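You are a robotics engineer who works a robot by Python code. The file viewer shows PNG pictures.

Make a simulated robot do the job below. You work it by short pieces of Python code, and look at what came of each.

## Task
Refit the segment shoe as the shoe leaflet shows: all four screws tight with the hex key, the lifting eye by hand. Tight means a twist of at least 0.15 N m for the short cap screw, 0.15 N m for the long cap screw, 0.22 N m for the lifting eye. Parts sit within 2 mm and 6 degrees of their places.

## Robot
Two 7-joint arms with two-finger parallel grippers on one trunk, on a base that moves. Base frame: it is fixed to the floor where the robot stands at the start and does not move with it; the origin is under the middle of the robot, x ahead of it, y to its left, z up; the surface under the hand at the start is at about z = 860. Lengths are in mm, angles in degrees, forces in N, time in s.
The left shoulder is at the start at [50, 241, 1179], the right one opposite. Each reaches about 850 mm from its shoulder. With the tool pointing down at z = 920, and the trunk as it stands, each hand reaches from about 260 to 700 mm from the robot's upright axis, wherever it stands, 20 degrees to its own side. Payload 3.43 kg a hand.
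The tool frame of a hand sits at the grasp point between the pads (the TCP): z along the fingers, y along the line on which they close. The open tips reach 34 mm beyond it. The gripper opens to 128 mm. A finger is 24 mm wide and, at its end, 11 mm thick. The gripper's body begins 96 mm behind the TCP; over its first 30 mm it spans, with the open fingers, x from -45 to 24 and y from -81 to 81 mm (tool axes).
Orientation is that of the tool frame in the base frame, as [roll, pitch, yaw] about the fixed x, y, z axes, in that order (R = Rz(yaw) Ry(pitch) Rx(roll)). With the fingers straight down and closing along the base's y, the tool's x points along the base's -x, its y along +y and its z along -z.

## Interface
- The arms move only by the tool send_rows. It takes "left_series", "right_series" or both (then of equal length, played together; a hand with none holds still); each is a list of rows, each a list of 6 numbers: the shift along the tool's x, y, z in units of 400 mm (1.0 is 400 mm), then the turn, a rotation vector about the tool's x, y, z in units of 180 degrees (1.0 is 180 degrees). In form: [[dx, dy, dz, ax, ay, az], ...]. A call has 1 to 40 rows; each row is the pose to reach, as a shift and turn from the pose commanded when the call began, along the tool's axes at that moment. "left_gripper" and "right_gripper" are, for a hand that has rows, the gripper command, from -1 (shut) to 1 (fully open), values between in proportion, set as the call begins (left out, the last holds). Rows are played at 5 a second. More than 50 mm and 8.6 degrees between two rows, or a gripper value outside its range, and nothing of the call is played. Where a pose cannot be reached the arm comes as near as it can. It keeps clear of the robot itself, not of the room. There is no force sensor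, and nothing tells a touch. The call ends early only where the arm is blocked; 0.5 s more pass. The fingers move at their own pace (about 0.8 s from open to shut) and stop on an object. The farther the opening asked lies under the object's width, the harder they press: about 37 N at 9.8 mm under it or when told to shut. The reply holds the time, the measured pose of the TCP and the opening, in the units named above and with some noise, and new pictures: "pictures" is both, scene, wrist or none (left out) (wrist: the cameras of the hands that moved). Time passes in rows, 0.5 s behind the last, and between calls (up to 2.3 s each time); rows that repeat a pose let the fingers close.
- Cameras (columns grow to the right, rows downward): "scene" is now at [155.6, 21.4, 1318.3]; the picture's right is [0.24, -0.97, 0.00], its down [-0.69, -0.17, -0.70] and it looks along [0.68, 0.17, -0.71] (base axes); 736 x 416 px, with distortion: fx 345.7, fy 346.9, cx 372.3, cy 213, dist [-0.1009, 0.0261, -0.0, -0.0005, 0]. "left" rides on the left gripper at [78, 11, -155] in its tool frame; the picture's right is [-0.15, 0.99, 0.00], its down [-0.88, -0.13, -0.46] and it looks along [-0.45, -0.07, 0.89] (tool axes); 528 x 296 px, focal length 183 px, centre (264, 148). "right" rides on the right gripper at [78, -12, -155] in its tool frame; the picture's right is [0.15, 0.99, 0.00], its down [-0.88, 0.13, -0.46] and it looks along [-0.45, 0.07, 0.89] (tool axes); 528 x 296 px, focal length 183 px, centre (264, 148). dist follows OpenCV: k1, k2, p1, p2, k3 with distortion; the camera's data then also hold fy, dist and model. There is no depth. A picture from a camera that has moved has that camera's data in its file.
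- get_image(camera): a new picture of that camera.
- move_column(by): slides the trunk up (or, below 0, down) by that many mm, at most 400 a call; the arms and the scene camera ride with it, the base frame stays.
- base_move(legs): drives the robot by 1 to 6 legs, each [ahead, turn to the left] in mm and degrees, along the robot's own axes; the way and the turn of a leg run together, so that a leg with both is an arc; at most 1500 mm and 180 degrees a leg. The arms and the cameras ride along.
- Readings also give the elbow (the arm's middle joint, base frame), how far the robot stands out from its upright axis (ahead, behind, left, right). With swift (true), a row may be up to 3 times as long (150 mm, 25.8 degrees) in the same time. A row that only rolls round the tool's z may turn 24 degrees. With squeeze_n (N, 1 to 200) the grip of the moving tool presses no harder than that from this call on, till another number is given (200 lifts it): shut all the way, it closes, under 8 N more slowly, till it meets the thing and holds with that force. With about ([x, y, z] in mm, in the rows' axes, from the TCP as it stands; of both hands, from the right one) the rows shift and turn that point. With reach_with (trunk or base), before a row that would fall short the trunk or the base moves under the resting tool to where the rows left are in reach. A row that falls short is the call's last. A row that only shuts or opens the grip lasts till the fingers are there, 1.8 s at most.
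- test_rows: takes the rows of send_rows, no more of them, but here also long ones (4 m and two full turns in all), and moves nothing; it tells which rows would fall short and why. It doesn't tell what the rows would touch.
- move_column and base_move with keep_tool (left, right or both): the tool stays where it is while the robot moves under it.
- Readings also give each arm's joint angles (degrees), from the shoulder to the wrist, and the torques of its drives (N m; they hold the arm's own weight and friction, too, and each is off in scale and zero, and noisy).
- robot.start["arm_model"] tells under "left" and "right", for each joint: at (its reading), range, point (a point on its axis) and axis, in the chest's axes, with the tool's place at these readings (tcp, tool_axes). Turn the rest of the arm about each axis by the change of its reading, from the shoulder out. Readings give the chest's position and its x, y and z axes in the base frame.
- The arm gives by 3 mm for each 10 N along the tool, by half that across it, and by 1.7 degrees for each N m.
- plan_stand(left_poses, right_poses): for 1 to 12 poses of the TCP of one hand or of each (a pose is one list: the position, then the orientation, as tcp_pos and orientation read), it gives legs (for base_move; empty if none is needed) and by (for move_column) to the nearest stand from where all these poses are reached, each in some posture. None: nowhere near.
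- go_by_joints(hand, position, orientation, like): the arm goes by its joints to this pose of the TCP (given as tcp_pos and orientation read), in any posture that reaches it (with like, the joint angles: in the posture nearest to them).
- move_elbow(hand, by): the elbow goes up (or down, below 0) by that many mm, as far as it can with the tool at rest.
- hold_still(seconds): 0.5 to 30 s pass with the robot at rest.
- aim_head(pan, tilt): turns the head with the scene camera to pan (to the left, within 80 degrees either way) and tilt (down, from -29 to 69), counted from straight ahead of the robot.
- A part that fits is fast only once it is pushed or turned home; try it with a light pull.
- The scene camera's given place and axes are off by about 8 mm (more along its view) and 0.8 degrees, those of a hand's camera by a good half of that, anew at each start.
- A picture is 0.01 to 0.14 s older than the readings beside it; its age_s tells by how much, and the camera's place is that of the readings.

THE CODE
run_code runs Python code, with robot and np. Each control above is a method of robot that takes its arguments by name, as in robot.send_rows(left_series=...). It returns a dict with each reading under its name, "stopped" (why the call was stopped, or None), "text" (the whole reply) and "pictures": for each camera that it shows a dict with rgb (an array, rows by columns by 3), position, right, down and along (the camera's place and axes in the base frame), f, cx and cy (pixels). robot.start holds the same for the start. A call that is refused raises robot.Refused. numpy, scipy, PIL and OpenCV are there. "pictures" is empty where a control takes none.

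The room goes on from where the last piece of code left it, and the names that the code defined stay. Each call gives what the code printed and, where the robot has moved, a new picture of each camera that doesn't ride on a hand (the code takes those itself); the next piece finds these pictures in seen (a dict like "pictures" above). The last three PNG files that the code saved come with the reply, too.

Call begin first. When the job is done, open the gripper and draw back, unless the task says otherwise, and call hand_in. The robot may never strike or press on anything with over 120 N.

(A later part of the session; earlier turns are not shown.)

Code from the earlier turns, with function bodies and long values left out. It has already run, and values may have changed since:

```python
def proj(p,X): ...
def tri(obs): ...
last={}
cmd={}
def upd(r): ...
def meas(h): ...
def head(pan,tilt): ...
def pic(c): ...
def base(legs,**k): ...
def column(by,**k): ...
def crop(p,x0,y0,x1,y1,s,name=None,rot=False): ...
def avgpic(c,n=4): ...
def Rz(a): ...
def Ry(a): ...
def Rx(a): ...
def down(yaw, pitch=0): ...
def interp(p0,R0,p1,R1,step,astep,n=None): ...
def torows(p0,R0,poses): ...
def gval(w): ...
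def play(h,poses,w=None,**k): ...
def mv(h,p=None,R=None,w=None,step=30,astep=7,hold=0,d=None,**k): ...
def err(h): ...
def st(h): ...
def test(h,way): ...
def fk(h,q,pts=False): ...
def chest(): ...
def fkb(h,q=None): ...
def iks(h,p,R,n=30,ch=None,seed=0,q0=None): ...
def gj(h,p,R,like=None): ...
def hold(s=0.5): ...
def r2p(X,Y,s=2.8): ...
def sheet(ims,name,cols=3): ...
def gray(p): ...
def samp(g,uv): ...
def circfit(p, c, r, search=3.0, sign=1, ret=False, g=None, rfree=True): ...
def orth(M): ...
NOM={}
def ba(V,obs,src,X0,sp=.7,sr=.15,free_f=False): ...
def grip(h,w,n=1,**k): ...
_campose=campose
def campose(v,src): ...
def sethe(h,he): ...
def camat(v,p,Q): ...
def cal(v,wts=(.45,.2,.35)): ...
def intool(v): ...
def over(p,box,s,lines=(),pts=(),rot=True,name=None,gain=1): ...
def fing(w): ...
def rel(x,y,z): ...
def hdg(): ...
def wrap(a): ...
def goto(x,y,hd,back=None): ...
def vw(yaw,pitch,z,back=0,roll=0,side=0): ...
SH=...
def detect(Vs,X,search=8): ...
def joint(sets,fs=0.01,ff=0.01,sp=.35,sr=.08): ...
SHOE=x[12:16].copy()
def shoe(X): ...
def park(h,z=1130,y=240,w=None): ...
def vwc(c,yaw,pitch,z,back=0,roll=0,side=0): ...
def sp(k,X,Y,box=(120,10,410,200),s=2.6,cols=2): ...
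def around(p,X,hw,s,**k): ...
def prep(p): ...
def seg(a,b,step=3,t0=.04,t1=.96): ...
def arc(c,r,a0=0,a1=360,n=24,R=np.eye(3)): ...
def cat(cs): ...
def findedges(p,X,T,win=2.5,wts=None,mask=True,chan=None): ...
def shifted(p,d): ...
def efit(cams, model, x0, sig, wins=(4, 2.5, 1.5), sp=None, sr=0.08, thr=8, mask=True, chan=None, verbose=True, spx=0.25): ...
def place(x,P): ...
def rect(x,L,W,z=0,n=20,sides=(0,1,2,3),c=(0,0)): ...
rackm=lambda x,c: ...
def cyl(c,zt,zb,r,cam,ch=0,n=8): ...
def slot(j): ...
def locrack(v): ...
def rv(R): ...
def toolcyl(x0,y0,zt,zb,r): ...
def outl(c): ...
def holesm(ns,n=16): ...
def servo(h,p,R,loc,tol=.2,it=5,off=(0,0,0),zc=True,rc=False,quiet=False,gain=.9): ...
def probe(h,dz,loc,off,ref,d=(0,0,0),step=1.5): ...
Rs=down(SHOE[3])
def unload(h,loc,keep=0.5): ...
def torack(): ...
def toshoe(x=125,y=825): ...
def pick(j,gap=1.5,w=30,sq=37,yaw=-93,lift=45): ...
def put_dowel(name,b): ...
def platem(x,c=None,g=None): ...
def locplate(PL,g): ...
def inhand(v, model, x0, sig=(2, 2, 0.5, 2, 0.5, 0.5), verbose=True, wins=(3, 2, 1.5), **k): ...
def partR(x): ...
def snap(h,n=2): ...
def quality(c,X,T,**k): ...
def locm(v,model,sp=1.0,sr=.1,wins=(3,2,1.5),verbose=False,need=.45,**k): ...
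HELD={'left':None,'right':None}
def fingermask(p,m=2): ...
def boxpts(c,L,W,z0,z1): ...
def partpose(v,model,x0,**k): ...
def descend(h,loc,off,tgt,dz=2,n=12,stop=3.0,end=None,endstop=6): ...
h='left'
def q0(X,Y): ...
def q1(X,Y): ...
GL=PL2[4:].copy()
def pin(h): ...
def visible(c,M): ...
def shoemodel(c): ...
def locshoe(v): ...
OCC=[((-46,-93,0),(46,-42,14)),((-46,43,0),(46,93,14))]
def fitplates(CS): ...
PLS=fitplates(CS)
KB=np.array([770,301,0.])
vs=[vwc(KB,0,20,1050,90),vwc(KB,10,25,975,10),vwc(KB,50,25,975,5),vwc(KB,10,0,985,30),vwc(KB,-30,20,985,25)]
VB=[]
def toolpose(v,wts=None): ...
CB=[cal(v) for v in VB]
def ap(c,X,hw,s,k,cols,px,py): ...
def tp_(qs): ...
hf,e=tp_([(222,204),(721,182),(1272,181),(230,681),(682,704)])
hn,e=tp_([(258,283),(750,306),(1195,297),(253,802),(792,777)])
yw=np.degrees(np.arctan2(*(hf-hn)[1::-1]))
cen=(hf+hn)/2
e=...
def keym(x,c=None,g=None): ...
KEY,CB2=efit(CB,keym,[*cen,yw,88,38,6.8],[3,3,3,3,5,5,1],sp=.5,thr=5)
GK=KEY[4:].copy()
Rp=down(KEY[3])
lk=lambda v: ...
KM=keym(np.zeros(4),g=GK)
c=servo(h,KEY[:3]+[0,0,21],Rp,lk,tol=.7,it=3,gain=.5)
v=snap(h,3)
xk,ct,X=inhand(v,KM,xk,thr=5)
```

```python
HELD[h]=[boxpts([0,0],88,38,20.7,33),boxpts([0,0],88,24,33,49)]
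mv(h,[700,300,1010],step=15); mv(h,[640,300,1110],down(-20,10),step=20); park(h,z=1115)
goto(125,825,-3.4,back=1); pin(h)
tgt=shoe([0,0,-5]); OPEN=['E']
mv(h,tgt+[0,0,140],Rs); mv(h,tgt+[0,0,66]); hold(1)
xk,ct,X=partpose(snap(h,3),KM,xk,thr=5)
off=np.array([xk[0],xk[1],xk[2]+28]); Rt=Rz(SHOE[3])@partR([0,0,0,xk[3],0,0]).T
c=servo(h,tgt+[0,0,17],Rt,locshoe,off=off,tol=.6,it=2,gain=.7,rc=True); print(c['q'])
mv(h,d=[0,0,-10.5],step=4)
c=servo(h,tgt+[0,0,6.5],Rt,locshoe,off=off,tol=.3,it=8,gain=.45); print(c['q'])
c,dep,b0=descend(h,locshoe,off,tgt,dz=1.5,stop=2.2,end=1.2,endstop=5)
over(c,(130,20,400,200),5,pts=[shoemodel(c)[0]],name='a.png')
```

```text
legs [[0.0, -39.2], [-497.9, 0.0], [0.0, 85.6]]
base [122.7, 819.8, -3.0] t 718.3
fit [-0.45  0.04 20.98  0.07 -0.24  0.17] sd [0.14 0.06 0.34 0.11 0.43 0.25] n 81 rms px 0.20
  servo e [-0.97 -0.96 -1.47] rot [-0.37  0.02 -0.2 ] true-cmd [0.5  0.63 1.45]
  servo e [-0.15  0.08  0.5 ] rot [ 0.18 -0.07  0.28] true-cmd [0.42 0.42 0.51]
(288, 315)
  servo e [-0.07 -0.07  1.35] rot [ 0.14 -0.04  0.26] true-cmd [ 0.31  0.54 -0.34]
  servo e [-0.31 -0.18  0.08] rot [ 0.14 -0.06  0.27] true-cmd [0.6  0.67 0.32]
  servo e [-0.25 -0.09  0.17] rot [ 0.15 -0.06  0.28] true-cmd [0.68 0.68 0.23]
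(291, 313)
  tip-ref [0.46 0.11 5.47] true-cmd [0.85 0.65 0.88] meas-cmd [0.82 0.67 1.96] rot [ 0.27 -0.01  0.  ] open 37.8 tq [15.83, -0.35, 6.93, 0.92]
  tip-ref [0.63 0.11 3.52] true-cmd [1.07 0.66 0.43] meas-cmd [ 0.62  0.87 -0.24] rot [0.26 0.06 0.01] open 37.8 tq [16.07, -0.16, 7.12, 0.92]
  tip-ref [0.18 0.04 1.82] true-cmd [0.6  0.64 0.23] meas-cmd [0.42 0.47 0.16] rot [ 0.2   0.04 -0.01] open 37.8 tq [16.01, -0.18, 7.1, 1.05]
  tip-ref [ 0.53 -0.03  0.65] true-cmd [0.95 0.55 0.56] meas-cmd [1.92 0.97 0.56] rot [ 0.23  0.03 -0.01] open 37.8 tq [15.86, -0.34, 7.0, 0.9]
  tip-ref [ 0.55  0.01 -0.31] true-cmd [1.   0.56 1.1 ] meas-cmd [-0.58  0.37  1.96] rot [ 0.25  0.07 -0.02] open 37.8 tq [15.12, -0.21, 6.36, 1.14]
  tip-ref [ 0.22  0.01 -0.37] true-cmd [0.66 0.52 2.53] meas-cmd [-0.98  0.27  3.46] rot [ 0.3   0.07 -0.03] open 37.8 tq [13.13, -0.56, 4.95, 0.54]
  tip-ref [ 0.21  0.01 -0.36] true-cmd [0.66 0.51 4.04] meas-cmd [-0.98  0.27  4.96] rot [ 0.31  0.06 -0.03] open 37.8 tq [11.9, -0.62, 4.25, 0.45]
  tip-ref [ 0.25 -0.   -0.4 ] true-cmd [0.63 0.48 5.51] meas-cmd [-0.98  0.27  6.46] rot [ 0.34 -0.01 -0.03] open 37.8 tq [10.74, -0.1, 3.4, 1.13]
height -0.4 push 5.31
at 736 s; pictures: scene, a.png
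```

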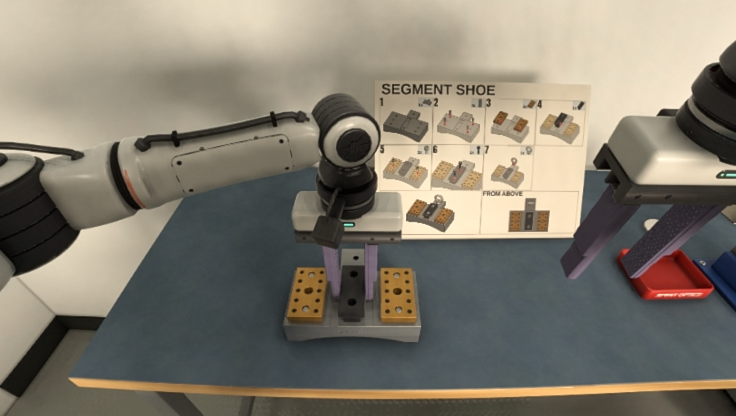

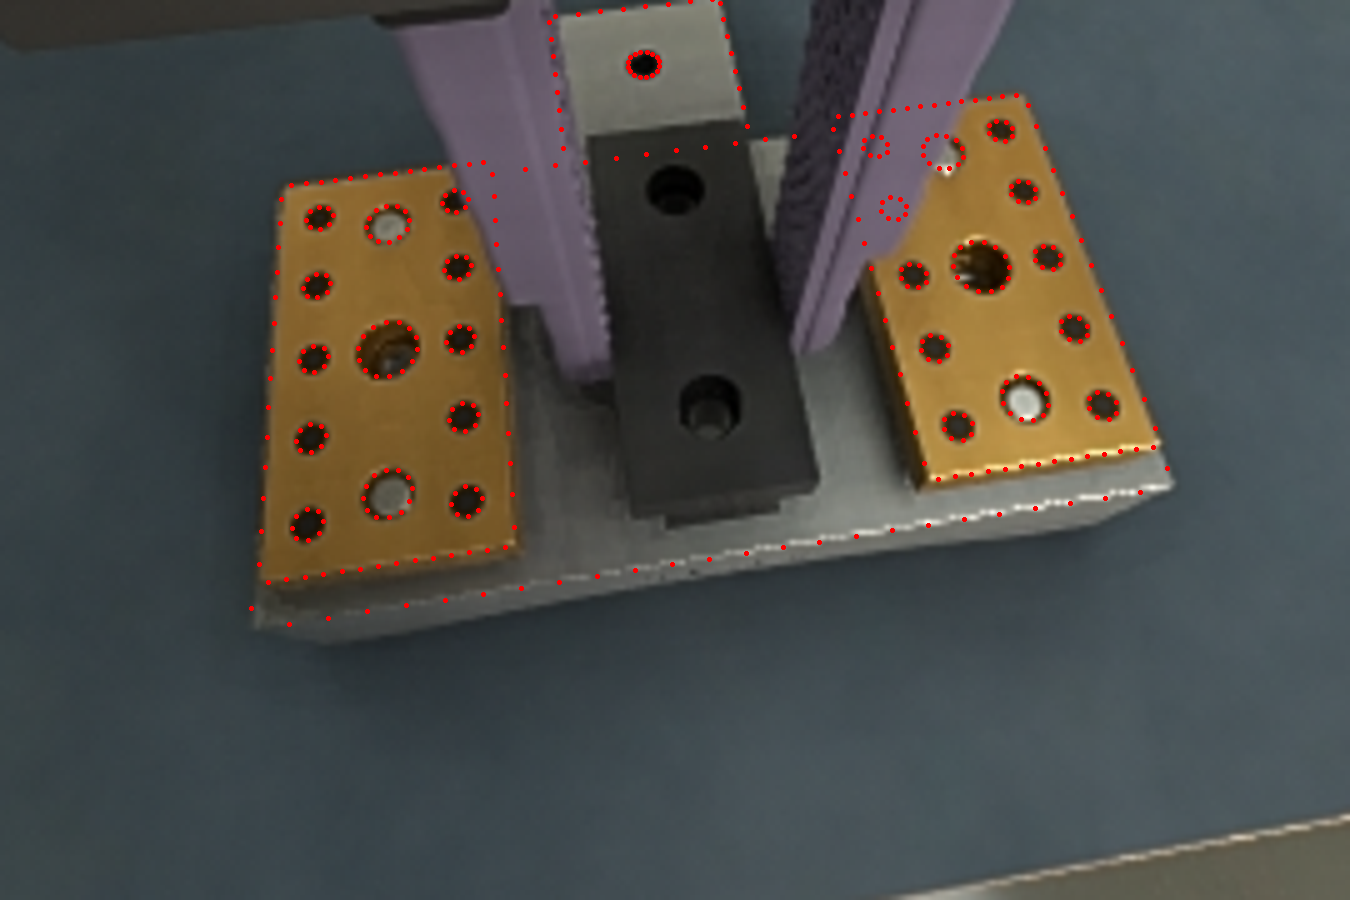

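```python
unload(h,locshoe,keep=0.7); grip(h,52); HELD[h]=None; mv(h,d=[0,0,45],step=8); grip(h,128)
OCC.append(((-44,-19,0),(44,19,23)))
CS=[]
for a in [(-4,20,995,-10),(-60,10,995,0),(55,10,995,0)]:
    mv(h,*vwc(SHOE,*a));hold(.8);CS.append(locshoe(snap(h,3)));print(CS[-1]['q'],CS[-1]['tp']-cmd[h][0])
def fitkey(CS):
    x,_=efit(CS,lambda x,c:keym(x,g=GK),[*shoe([0,0,23]),SHOE[3]],[2,2,2,2],verbose=False,thr=5);print('key in shoe',Rz(-SHOE[3])@(x[:3]-SHOE[:3]),round(x[3]-SHOE[3],2));return x
PLS=fitplates(CS);KEYS=fitkey(CS)
EXTRA=[platem(x,g=GL) for x in PLS]
over(CS[0],(110,0,420,170),4,name='b.png')
_park=park
def park(h,z=1115,y=240,w=None): _park(h,z,y,w)
mv(h,[*cmd[h][0][:2],1060],w=40)
torack(); b,c=pick(5,gap=1.2,w=32)
```

```text
(381, 403) [-0.52  0.08 -0.17]
(397, 417) [-0.77 -0.09 -0.18]
(365, 413) [-0.46  0.71  0.04]
plate in shoe [ 0.27 67.76 13.83] -0.14
plate in shoe [  0.66 -67.64  13.99] -0.18
key in shoe [-0.04  0.04 22.89] -0.2
legs [[0.0, -89.6], [710.6, 0.0], [0.0, -0.8]]
base [83.3, 110.0, -93.5] t 762.3
  servo e [ 0.5   0.44 -1.03] rot [0.15 0.05 0.1 ] true-cmd [-0.5  -0.44  1.03]
  servo e [0.34 0.41 0.05] rot [ 0.11 -0.04  0.11] true-cmd [-0.7  -0.71  0.67]
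  servo e [0.38 0.63 0.95] rot [0.17 0.03 0.12] true-cmd [-0.73 -0.94 -0.23]
  servo e [ 0.29  0.56 -0.14] rot [0.15 0.02 0.09] true-cmd [-0.84 -1.18  0.38]
  servo e [-0.42  0.16 -0.1 ] rot [0.12 0.03 0.11] true-cmd [-0.27 -1.06  0.35]
opening 11.3 rack face in tool [ 0.2  -0.43 35.27]
opening 11.3
at 776 s; pictures: scene, b.png, a.png
```

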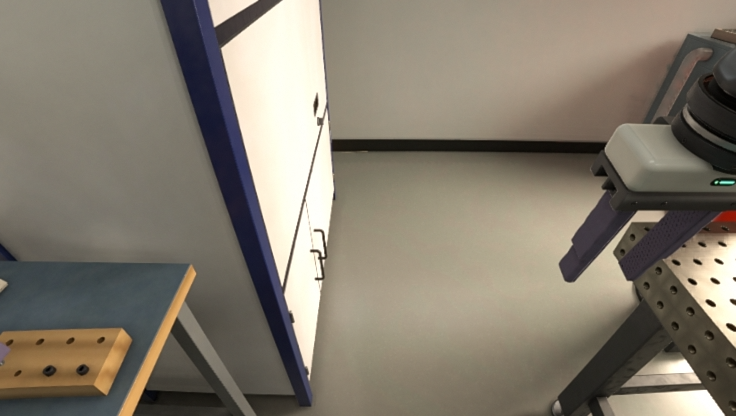

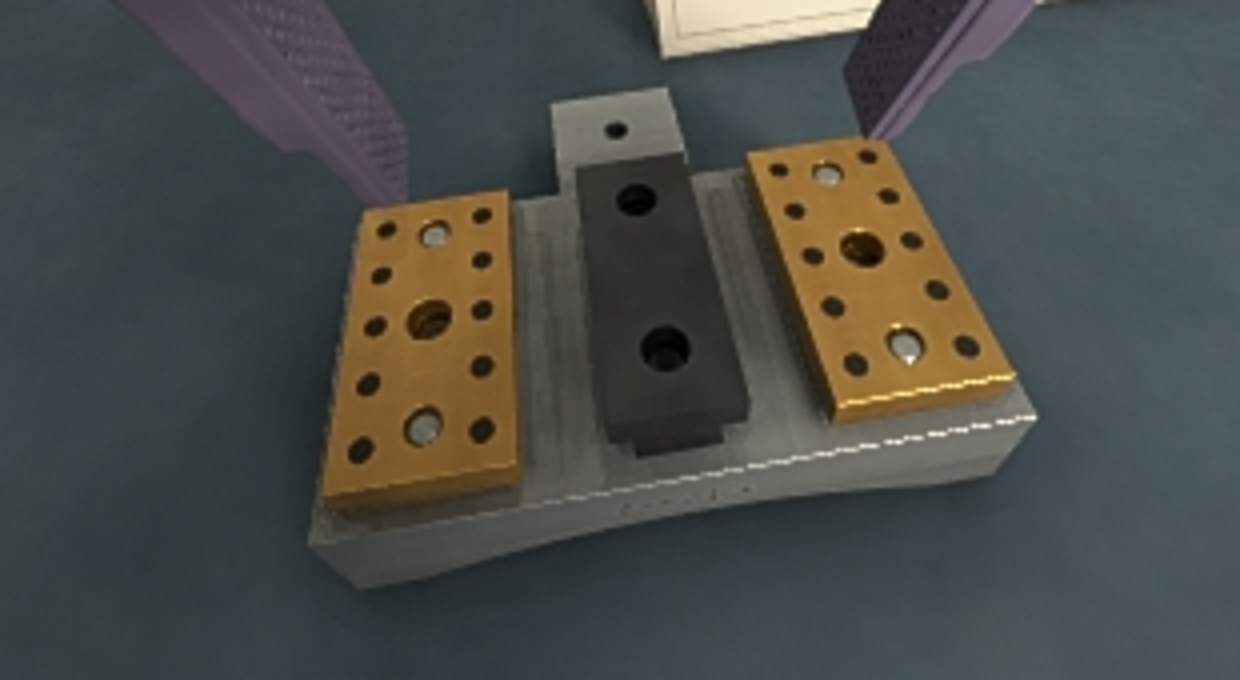

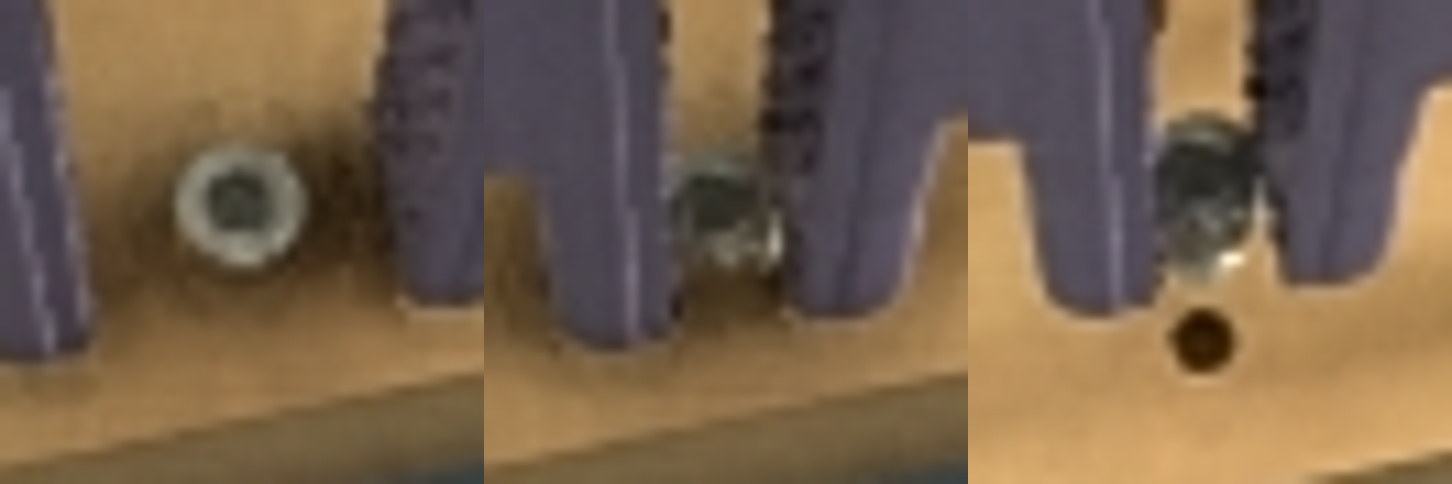

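```python
toshoe()
mv(h,rel(450,40,1100),down(hdg(),0)); hold(.5); s=head(5,40); s=snap('scene',4)
p,R=meas(h)
def tp(X): return np.array(X,float)@R.T+p
u,v=proj(s,tp([0,0,40]))
over(s,(u-35,v-35,u+35,v+35),12,pts=[tp([[12,5.6,34],[12,-5.6,34],[12,16.6,34],[12,-16.6,34]]),tp([[0,0,35.3+k] for k in(0,12,16,20)])],rot=False,name='a.png',gain=1.2)
```

```text
legs [[-716.4, 0.0], [0.0, 89.9]]
base [131.1, 823.5, -3.6] t 787.3
at 791 s; pictures: scene, a.png
```

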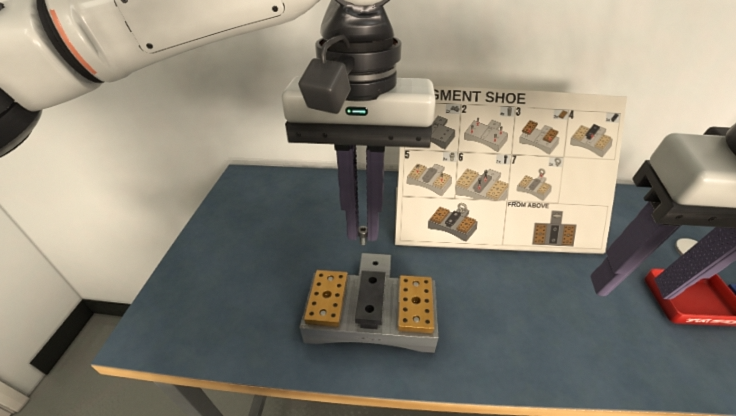

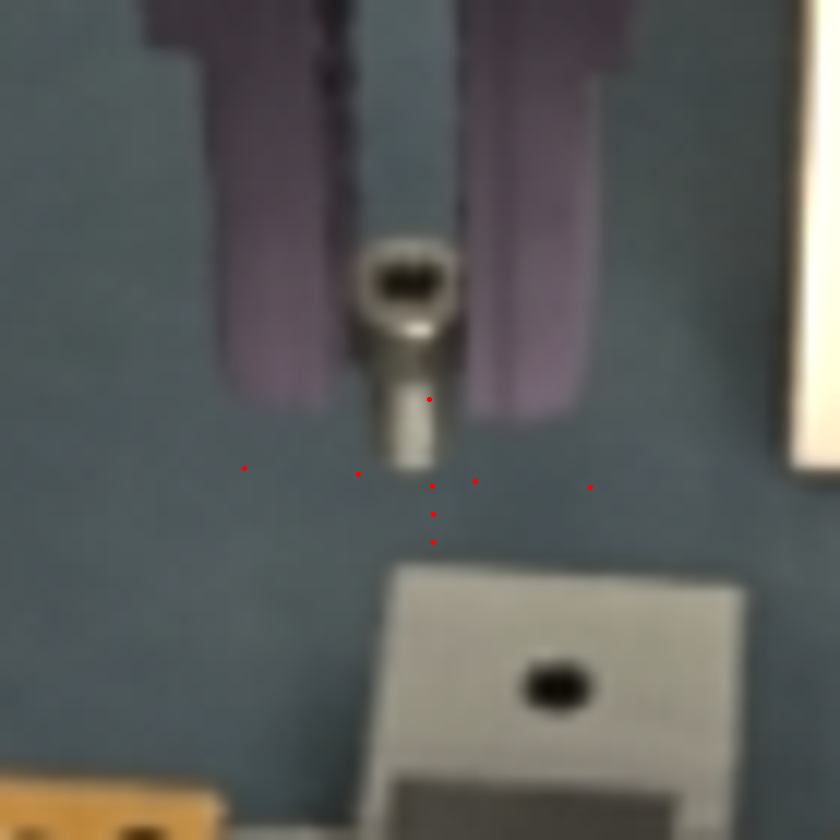

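```python
off=np.array([b[0],0,b[2]+16]); tgt=shoe([.12,67.9,0])
mv(h,tgt+[0,0,off[2]+26],Rs); hold(1)
c=servo(h,tgt+[0,0,24],Rs,locshoe,off=off,tol=.7,it=2,gain=.7,rc=True); print(c['q'])
mv(h,d=[0,0,-15],step=4)
c=servo(h,tgt+[0,0,9],Rs,locshoe,off=off,tol=.4,it=6,gain=.45)
c,dep,b0=descend(h,locshoe,off,tgt,dz=1.5,stop=1.8,n=9)
around(c,tgt+[0,0,14],24,14,name='a.png',gain=1.2);st(h)
```

```text
servo e [-0.16  0.04 -2.5 ] rot [0.18 0.03 0.  ] true-cmd [0.34 0.11 0.5 ]
  servo e [-0.15  0.13 -0.88] rot [ 0.23  0.   -0.01] true-cmd [0.46 0.04 0.63]
  servo e [-0.13  0.12  0.18] rot [ 0.24  0.   -0.01] true-cmd [ 0.55 -0.03  0.18]
(290, 304)
  servo e [ 0.08 -0.16  0.19] rot [ 0.23 -0.01 -0.02] true-cmd [0.35 0.24 0.17]
  tip-ref [0.02 0.18 7.71] true-cmd [0.44 0.27 0.57] meas-cmd [-0.59  1.51  0.42] rot [-0.24  0.01  0.02] open 11.3 tq [13.04, 0.14, 5.63, 0.1]
  tip-ref [0.14 0.16 5.67] true-cmd [0.54 0.22 0.04] meas-cmd [1.11 0.91 1.12] rot [-0.21 -0.02 -0.03] open 11.3 tq [13.21, 0.07, 5.71, 0.11]
  tip-ref [-0.09  0.23  4.69] true-cmd [0.39 0.27 0.56] meas-cmd [-0.29  1.01  0.22] rot [-0.19  0.07  0.04] open 11.3 tq [13.09, 0.1, 5.52, 0.07]
  tip-ref [0.03 0.2  3.23] true-cmd [0.45 0.23 0.59] meas-cmd [ 0.31 -0.09  0.92] rot [-0.17  0.01  0.  ] open 11.3 tq [13.25, -0.18, 5.62, 0.13]
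  tip-ref [0.05 0.17 1.94] true-cmd [0.49 0.24 0.8 ] meas-cmd [0.61 0.21 1.62] rot [-0.22  0.02  0.02] open 11.3 tq [13.14, 0.25, 5.59, 0.13]
  tip-ref [ 0.04  0.14 -0.22] true-cmd [0.45 0.25 0.15] meas-cmd [-0.49  0.11  1.22] rot [-0.26 -0.   -0.02] open 11.3 tq [13.33, 0.12, 5.71, 0.11]
  tip-ref [-0.01  0.19 -1.62] true-cmd [0.46 0.31 0.24] meas-cmd [0.61 0.31 0.52] rot [-0.27  0.07  0.  ] open 11.3 tq [13.08, -0.4, 5.65, 0.29]
  tip-ref [ 0.04  0.07 -2.46] true-cmd [0.48 0.17 0.91] meas-cmd [0.41 2.01 1.92] rot [-0.25  0.04 -0.01] open 11.3 tq [12.47, -0.17, 5.11, 0.27]
  tip-ref [-0.    0.01 -3.67] true-cmd [0.37 0.01 1.2 ] meas-cmd [0.61 0.51 2.62] rot [-0.14 -0.05  0.07] open 11.3 tq [12.11, -0.16, 4.99, 0.19]
height -3.67 push 1.03
left pos [604.5 894.7 952.9] ori [-179.9, 0.1, 176.8] open 11.3 err [ 0.61  0.51  2.62 -0.11 -0.09  0.16] q [91.4, 28.7, -93.0, 95.8, 91.0, -87.5, 67.4] t 806.6
at 807 s; pictures: scene, a.png
```

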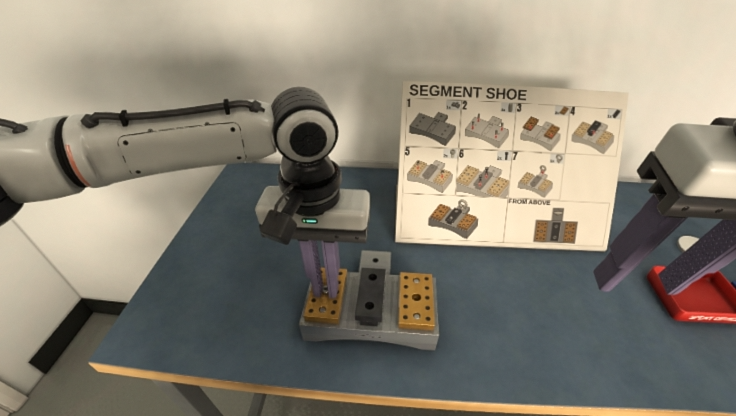

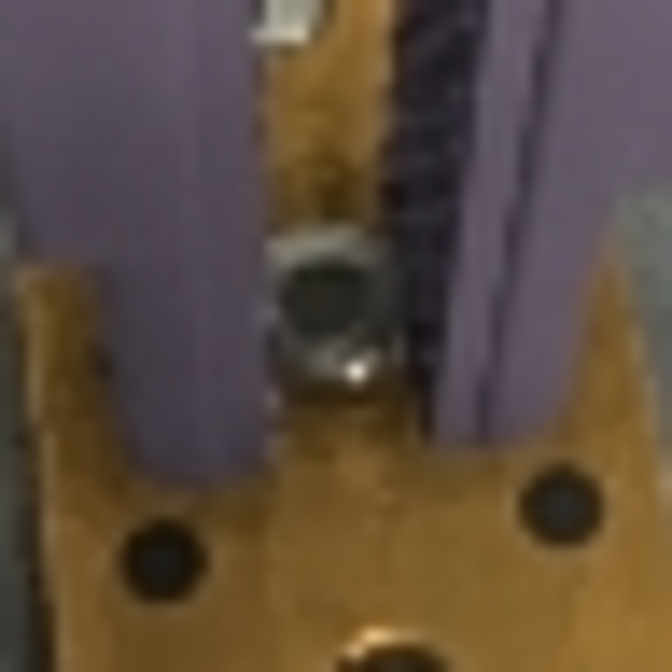

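```python
mv(h,d=[0,0,1.5],hold=1); grip(h,26); mv(h,d=[0,0,25],step=8); grip(h,90)
def headm(x,c=None):
    return cat([arc(x[:3],x[3],n=20),arc(x[:3],x[4],n=14)])
def lookat(h,P,yaws=(-4,-70,60),pitch=30,z=48,loc=None):
    cs=[]
    for y in yaws:
        mv(h,*vwc(P,y,pitch,P[2]+z,-22));hold(.8);cs.append((loc or locshoe)(snap(h,4)))
    return cs
hp=shoe([0,68,18]); CS=lookat(h,hp)
sheet([around(c,hp,16,15,pts=[arc(hp,6,n=12)[0]]) for c in CS]+[around(c,hp,16,15) for c in CS],'a.png',3)
```

```text
at 821 s; pictures: scene, a.png
```

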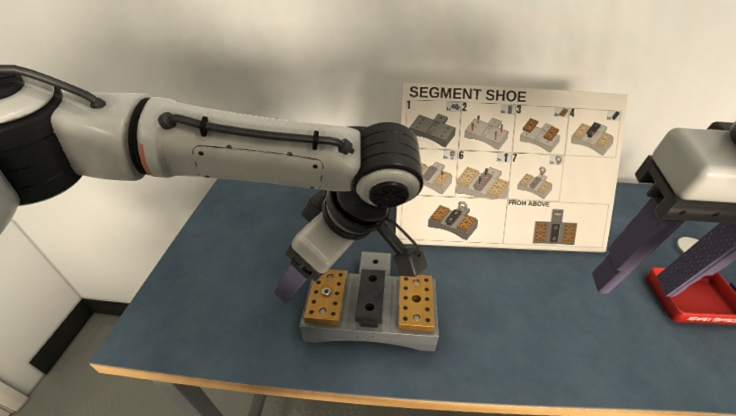

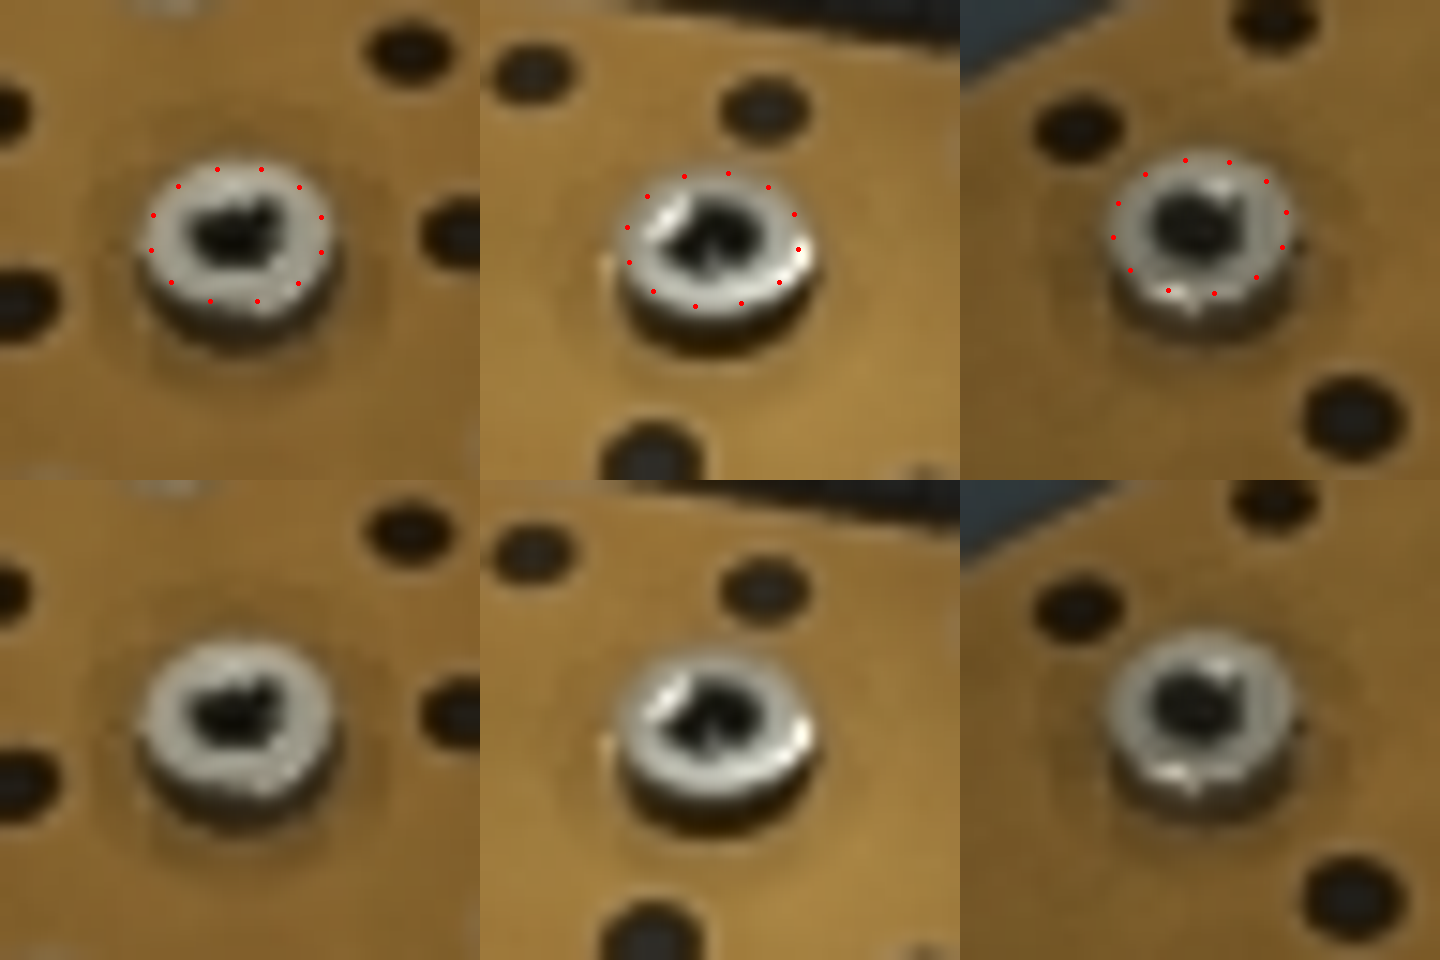

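```python
def put_screw(name,b,L,ztop,xy):
    off=np.array([b[0],0,b[2]+L]); tgt=shoe([*xy,SH[name][2]]); T=ztop-SH[name][2]
    mv(h,tgt+[0,0,off[2]+T+70],Rs);mv(h,tgt+[0,0,off[2]+T+10]); hold(1)
    c=servo(h,tgt+[0,0,T+10],Rs,locshoe,off=off,tol=.7,it=2,gain=.7,rc=True); print(c['q'])
    mv(h,d=[0,0,-15],step=4)
    c=servo(h,tgt+[0,0,T-5],Rs,locshoe,off=off,tol=.4,it=6,gain=.45)
    b0=(c['tp']-cmd[h][0])[2];zend=T+34+.8-off[2]
    for i in range(30):
        dep=(c['tp']+c['tR']@off-tgt)[2]
        if dep<zend+.4: break
        c=probe(h,-min(2,dep-zend),locshoe,off,tgt)
        if (c['tp']-cmd[h][0])[2]-b0>2.2: print('resistance');break
    print('tip at',(c['tp']+c['tR']@off-tgt)[2],'wanted',zend)
    around(c,tgt+[0,0,T],24,10,name='b.png',gain=1.2);return c
mv(h,*vwc(SHOE,0,10,1050,30),w=40)
torack(); b,c=pick(4,gap=1.2,w=32); assert 10.5<last['left_opening']<12.5
toshoe(); c=put_screw('RM',b,16,14,(.35,-67.8))
```

```text
legs [[0.0, -89.7], [714.7, 0.0]]
base [99.8, 113.4, -92.5] t 832.8
  servo e [0.01 0.13 0.55] rot [0.16 0.02 0.01] true-cmd [-0.01 -0.13 -0.55]
  servo e [ 0.43 -0.98 -0.  ] rot [ 0.1  -0.11  0.02] true-cmd [-0.43  0.98  0.  ]
  servo e [ 0.44  0.13 -0.01] rot [ 0.09 -0.06  0.03] true-cmd [-0.65  0.36  0.01]
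opening 11.4 rack face in tool [ 0.17  0.58 34.97]
opening 11.4
legs [[0.0, 0.5], [-712.3, 0.0], [0.0, 88.6]]
base [124.6, 831.4, -3.3] t 856.3
  servo e [ 0.42 -0.87  1.26] rot [ 0.03 -0.33  0.14] true-cmd [ 0.04  0.88 -1.26]
  servo e [0.32 0.15 0.37] rot [ 0.03  0.24 -0.31] true-cmd [-0.37  0.49 -1.25]
(276, 328)
  servo e [-0.42  0.39 -1.36] rot [ 0.04  0.3  -0.31] true-cmd [0.31 0.27 0.48]
  servo e [-0.53 -0.61 -1.22] rot [ 0.01  0.23 -0.36] true-cmd [0.68 1.06 0.95]
  servo e [ 0.6   0.47 -0.1 ] rot [-0.02  0.23 -0.34] true-cmd [-0.21  0.23  0.38]
  servo e [ 0.6   0.47 -0.24] rot [-0.02  0.23 -0.33] true-cmd [-0.48  0.02  0.52]
  servo e [-0.5  -0.61 -0.14] rot [-0.02  0.22 -0.35] true-cmd [0.36 0.89 0.42]
  servo e [-0.47 -0.55 -0.2 ] rot [-0.03  0.21 -0.35] true-cmd [0.56 1.09 0.47]
  servo e [ 0.44  0.39 -0.8 ] rot [ 0.04  0.26 -0.29] true-cmd [-0.18  0.45  1.08]
  tip-ref [-0.35 -0.45  7.6 ] true-cmd [-0.06  0.33  0.88] meas-cmd [ 0.73  1.73 -0.06] rot [0.01 0.11 0.21] open 11.4 tq [13.94, 0.39, 5.34, 0.35]
  tip-ref [-0.43 -0.35  5.21] true-cmd [-0.18  0.45  0.48] meas-cmd [-0.77 -0.37  1.24] rot [-0.01  0.06  0.18] open 11.4 tq [14.04, 0.23, 5.21, 0.37]
  tip-ref [-0.58 -0.39  2.84] true-cmd [-0.31  0.41  0.12] meas-cmd [0.23 0.93 0.64] rot [-0.01  0.09  0.15] open 11.4 tq [13.93, 0.31, 5.29, 0.33]
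  tip-ref [-0.5  -0.37  1.83] true-cmd [-0.24  0.43  1.1 ] meas-cmd [0.53 1.23 1.84] rot [-0.01  0.07  0.18] open 11.4 tq [13.84, 0.12, 5.18, 0.37]
  tip-ref [-0.75 -0.41 -0.36] true-cmd [-0.51  0.43  0.92] meas-cmd [-0.87  1.03  0.24] rot [-0.05  0.05  0.11] open 11.4 tq [14.09, 0.53, 5.15, 0.37]
  tip-ref [ 0.46 -0.37 -1.79] true-cmd [0.71 0.51 1.3 ] meas-cmd [0.03 0.83 1.46] rot [-0.1   0.07  0.16] open 11.4 tq [13.91, -0.08, 5.27, 0.42]
tip at -1.7907255373849011 wanted -2.1721776083570177
at 879 s; pictures: scene, a.png, b.png
```

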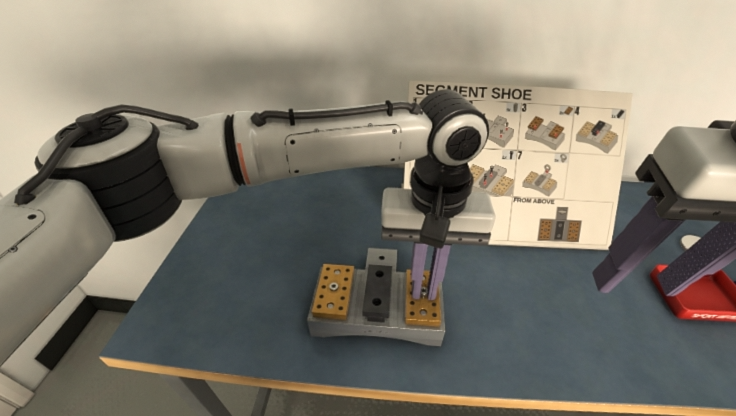

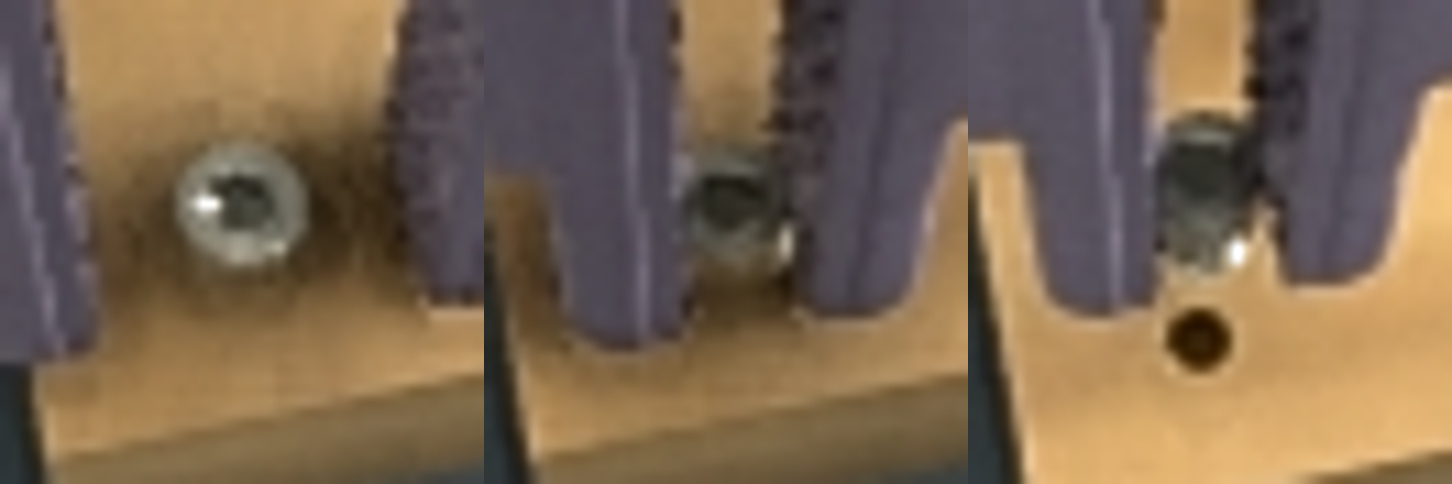

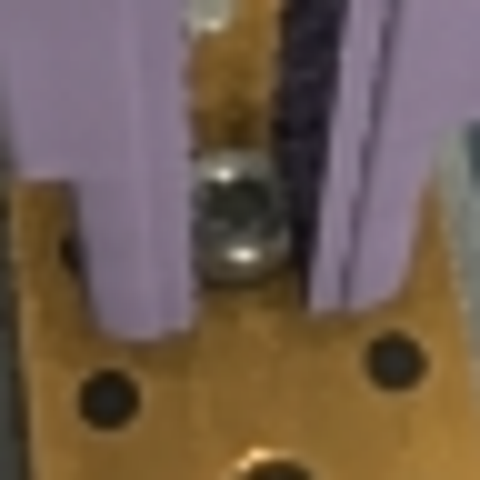

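```python
grip(h,26); mv(h,d=[0,0,25],step=8); grip(h,90)
hp=shoe([0,-68,18]); CS2=lookat(h,hp,yaws=(-4,-70,-130))
sheet([around(c,hp,16,15,pts=[arc(hp,6,n=12)[0]]) for c in CS2]+[around(c,hp,16,15) for c in CS2],'a.png',3)
```

```text
at 891 s; pictures: scene, a.png
```

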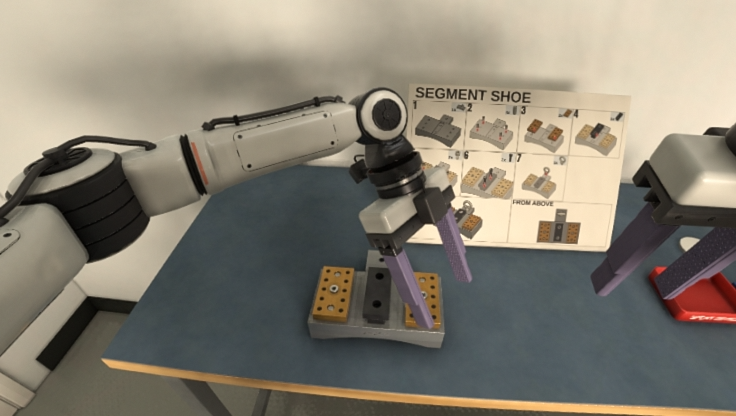

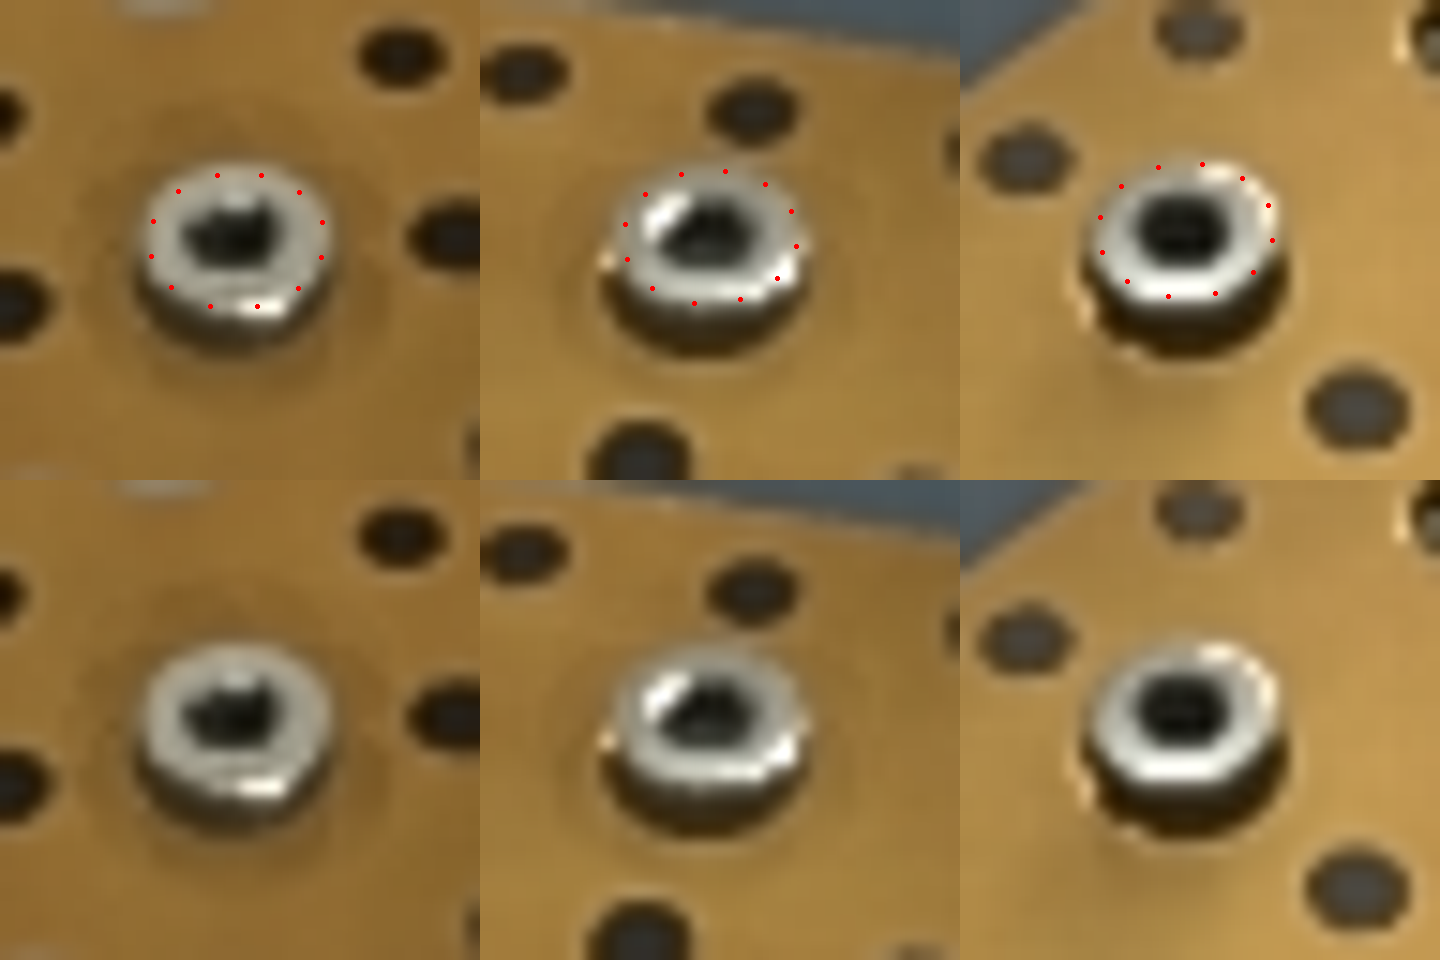

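```python
mv(h,*vwc(SHOE,-60,10,1020,0),w=50); mv(h,*vwc(SHOE,0,10,1060,30))
torack()
HK=np.array([690,-72,0.])
vs=[vwc(HK,-93,0,1100,-40),vwc(HK,-110,0,965,0),vwc(HK,-160,10,950,0),vwc(HK,-200,15,945,-5),vwc(HK,-233,0,950,10)]
test(h,vs)
```

```text
legs [[0.0, -89.4], [722.2, 0.0], [0.0, -0.7]]
base [103.5, 103.2, -92.4] t 905.4
every row is in reach
at 906 s; pictures: scene
```

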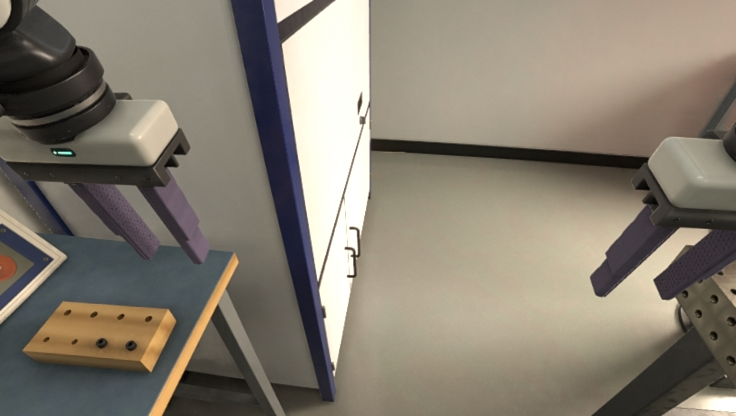

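```python
mv(h,*vs[0],w=70,step=25)
VH=[]
for p,R in vs[1:]:
    mv(h,p,R,step=20);hold(1);VH.append(snap(h,4));st(h)
CH=[cal(v) for v in VH]
sheet([around(c,[685,-72,863],60,6,gain=1.5) for c in CH],'a.png',2)
```

```text
left pos [690.2 -71.1 964.3] ori [-179.9, -0.2, 70.1] open 70.0 err [ 0.2   0.9  -0.7   0.22  0.03  0.1 ] q [81.1, 129.5, -89.0, 113.4, 92.9, -82.6, -33.9] t 912.6
left pos [690.8 -71.3 951.1] ori [179.9, 10.0, 20.1] open 70.0 err [ 0.8   0.7   1.1  -0.09 -0.03  0.12] q [87.7, 129.1, -95.7, 105.2, 99.5, -82.7, -92.8] t 915.5
left pos [684.9 -69.3 945.7] ori [-179.7, 15.1, -19.9] open 70.0 err [-0.4   0.99  0.7   0.31 -0.    0.02] q [85.7, 122.0, -95.6, 99.3, 102.0, -90.6, -131.3] t 918.2
left pos [695.8 -78.9 949.9] ori [-179.9, 0.1, -52.8] open 70.0 err [-0.22  1.09 -0.1   0.14 -0.02  0.2 ] q [87.3, 127.5, -94.5, 111.4, 89.0, -83.3, -156.6] t 920.8
at 921 s; pictures: scene, a.png
```

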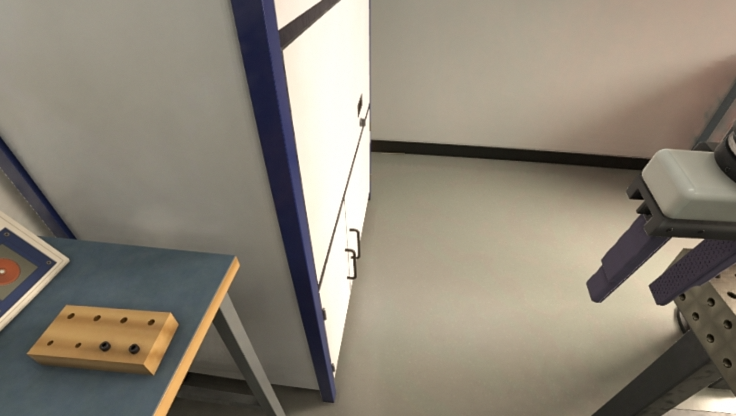

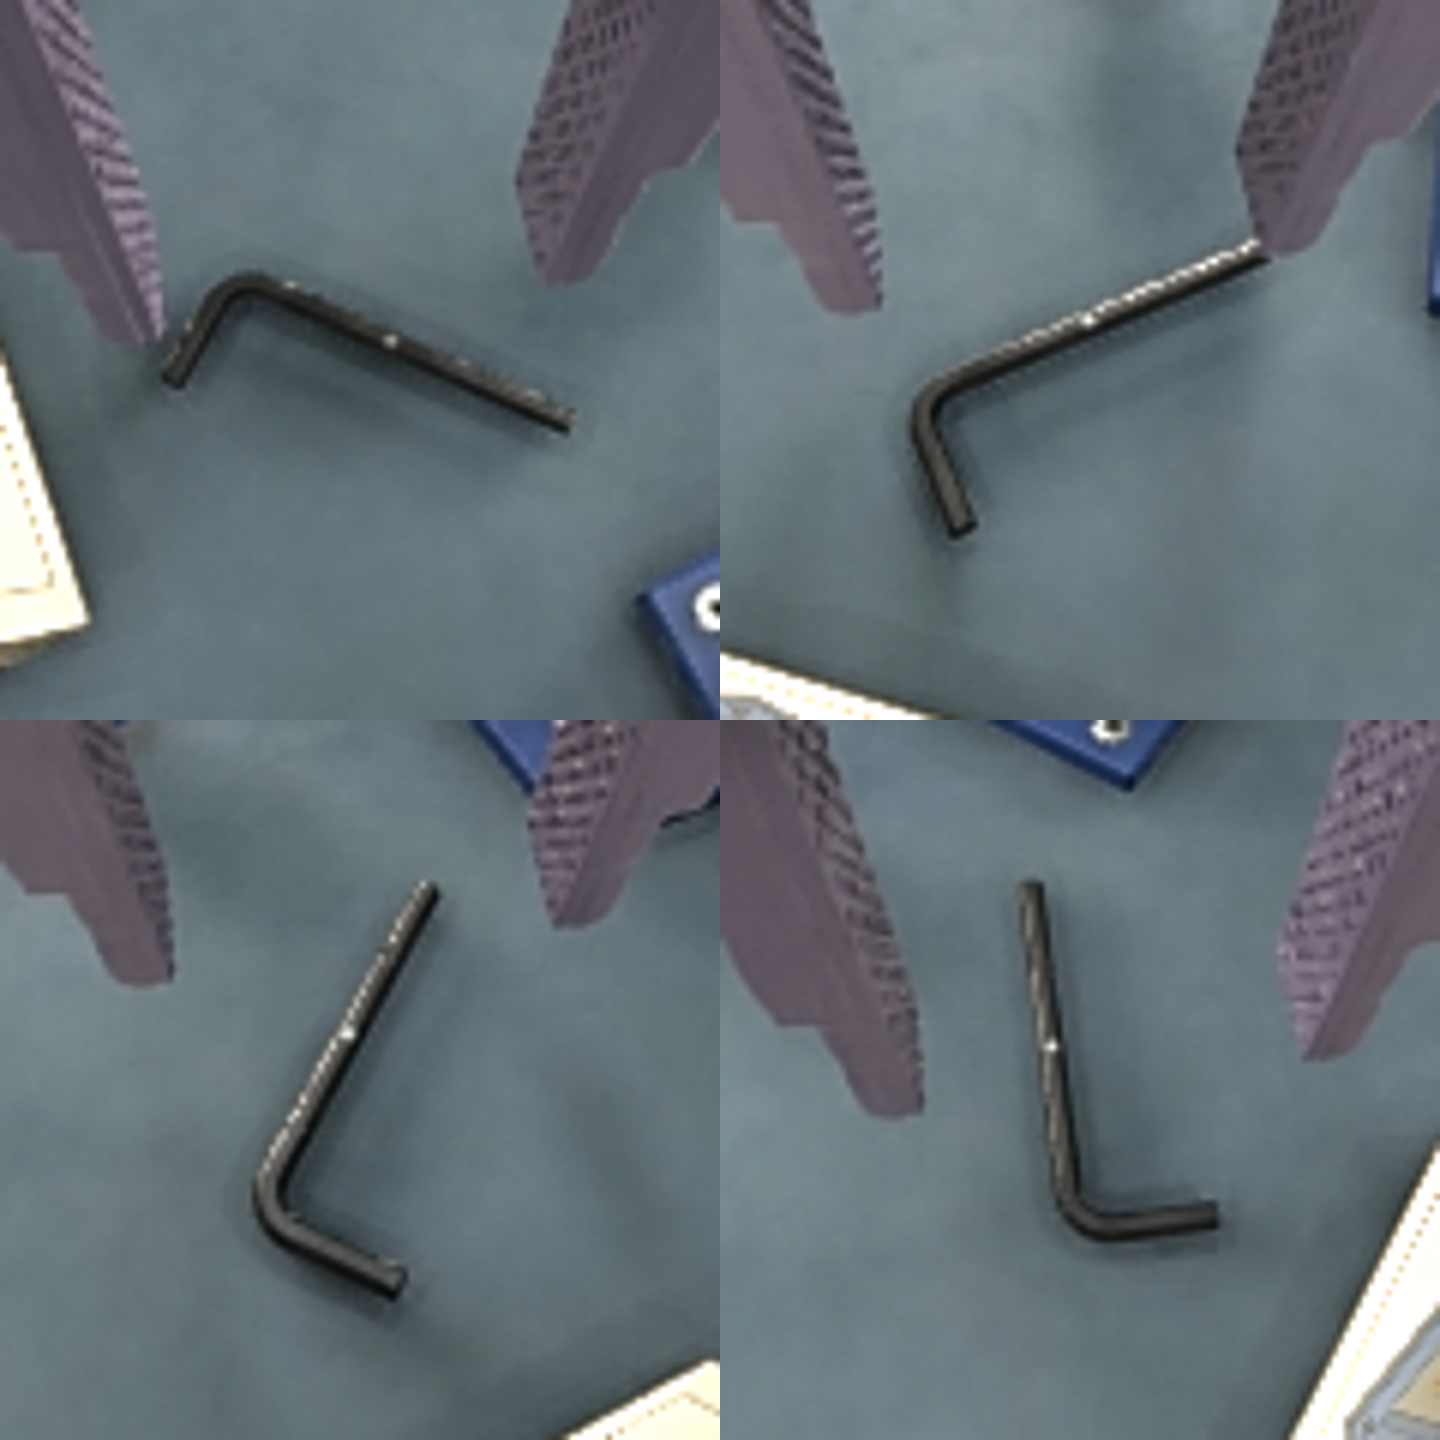

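```python
def hexpts(P,R,cam,Ll,Ls,a=6.,t0=12,t1=None,nl=22,ns=8,ends=True):
    # key frame: origin at the corner, X to the long tip, short arm along -Y, flats on +-Z
    o=R.T@(cam['position']-P);cs=[];rc=a/np.sqrt(3)
    for ax,nrm,L,n,s0 in((np.array([1.,0,0]),np.array([0,1.,0]),Ll,nl,t0),(np.array([0,-1.,0]),np.array([1.,0,0]),Ls,ns,12)):
        if n==0: continue
        Vx=np.array([rc*(np.cos(t)*nrm+np.sin(t)*np.array([0,0,1.])) for t in np.radians(np.arange(0,360,60))])
        side=np.cross(ax,o);side/=np.linalg.norm(side);k=Vx@side
        for vv in(Vx[k.argmax()],Vx[k.argmin()]): cs.append(seg(vv+ax*s0,vv+ax*(L-1.5),n,0,1))
        if ends:
            up=np.cross(side,ax);sg=-1 if (o-ax*L)@ax>0 else 1
            e=ax*L+sg*up*np.sign(up@o)*a/2*-1*(-1 if sg==1 else -1)*(1)
            e=ax*L+(np.sign(up@o)*up*a/2)*(1 if (o-ax*L)@ax<0 else -1)
            cs.append(seg(e-side*1.2,e+side*1.2,5,0,1))
    X,T=cat(cs);return X@R.T+P,T@R.T
def ap2(k,px,py): return ap(CH[k],[685,-72,863],60,6,k,2,px,py)
tipL,e=tri([(CH[k],*ap2(k,*q)) for k,q in[(0,(571,421)),(2,(431,885)),(3,(1030,881))]]);print(tipL,e)
tipS,e=tri([(CH[k],*ap2(k,*q)) for k,q in[(0,(172,382)),(1,(962,530)),(2,(400,1283)),(3,(1218,1214))]]);print(tipS,e)
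cor,e=tri([(CH[k],*ap2(k,*q)) for k,q in[(0,(234,273)),(1,(912,402)),(2,(250,1214)),(3,(1073,1234))]]);print(cor,e)
yw=np.degrees(np.arctan2(*(tipL-cor)[1::-1]))
lum=lambda I:I@np.array([.2,.4,.4])
HEX,CH2=efit(CH,lambda x,c:hexpts(x[:3],Rz(x[3]),c,x[4],x[5],x[6]),[*cor[:2],863,yw,np.linalg.norm(tipL-cor),np.linalg.norm(tipS-cor),6],[3,3,2,3,3,3,.5],sp=.5)
sheet([around(c,[685,-72,863],60,6,gain=1.5,pts=[hexpts(HEX[:3],Rz(HEX[3]),c,*HEX[4:])[0]]) for c in CH2[2:]],'a.png',2)
```

```text
[648.86 -32.3  865.96] [[0.1, -0.3], [0.4, 0.1], [-0.1, 0.1]]
[728.78 -86.58 864.4 ] [[0.6, -0.2], [-0.6, 0.4], [0.3, -0.3], [0.2, -0.0]]
[ 702.52 -105.71  862.65] [[0.3, -0.2], [-0.3, 0.6], [0.0, -0.4], [0.1, -0.0]]
fit [ 701.5  -106.26  863.88  124.61   91.26   34.23    2.96] sd [0.35 0.28 0.83 0.11 0.34 0.17 0.06] n 265 rms px 0.32
at 921 s; pictures: a.png
```

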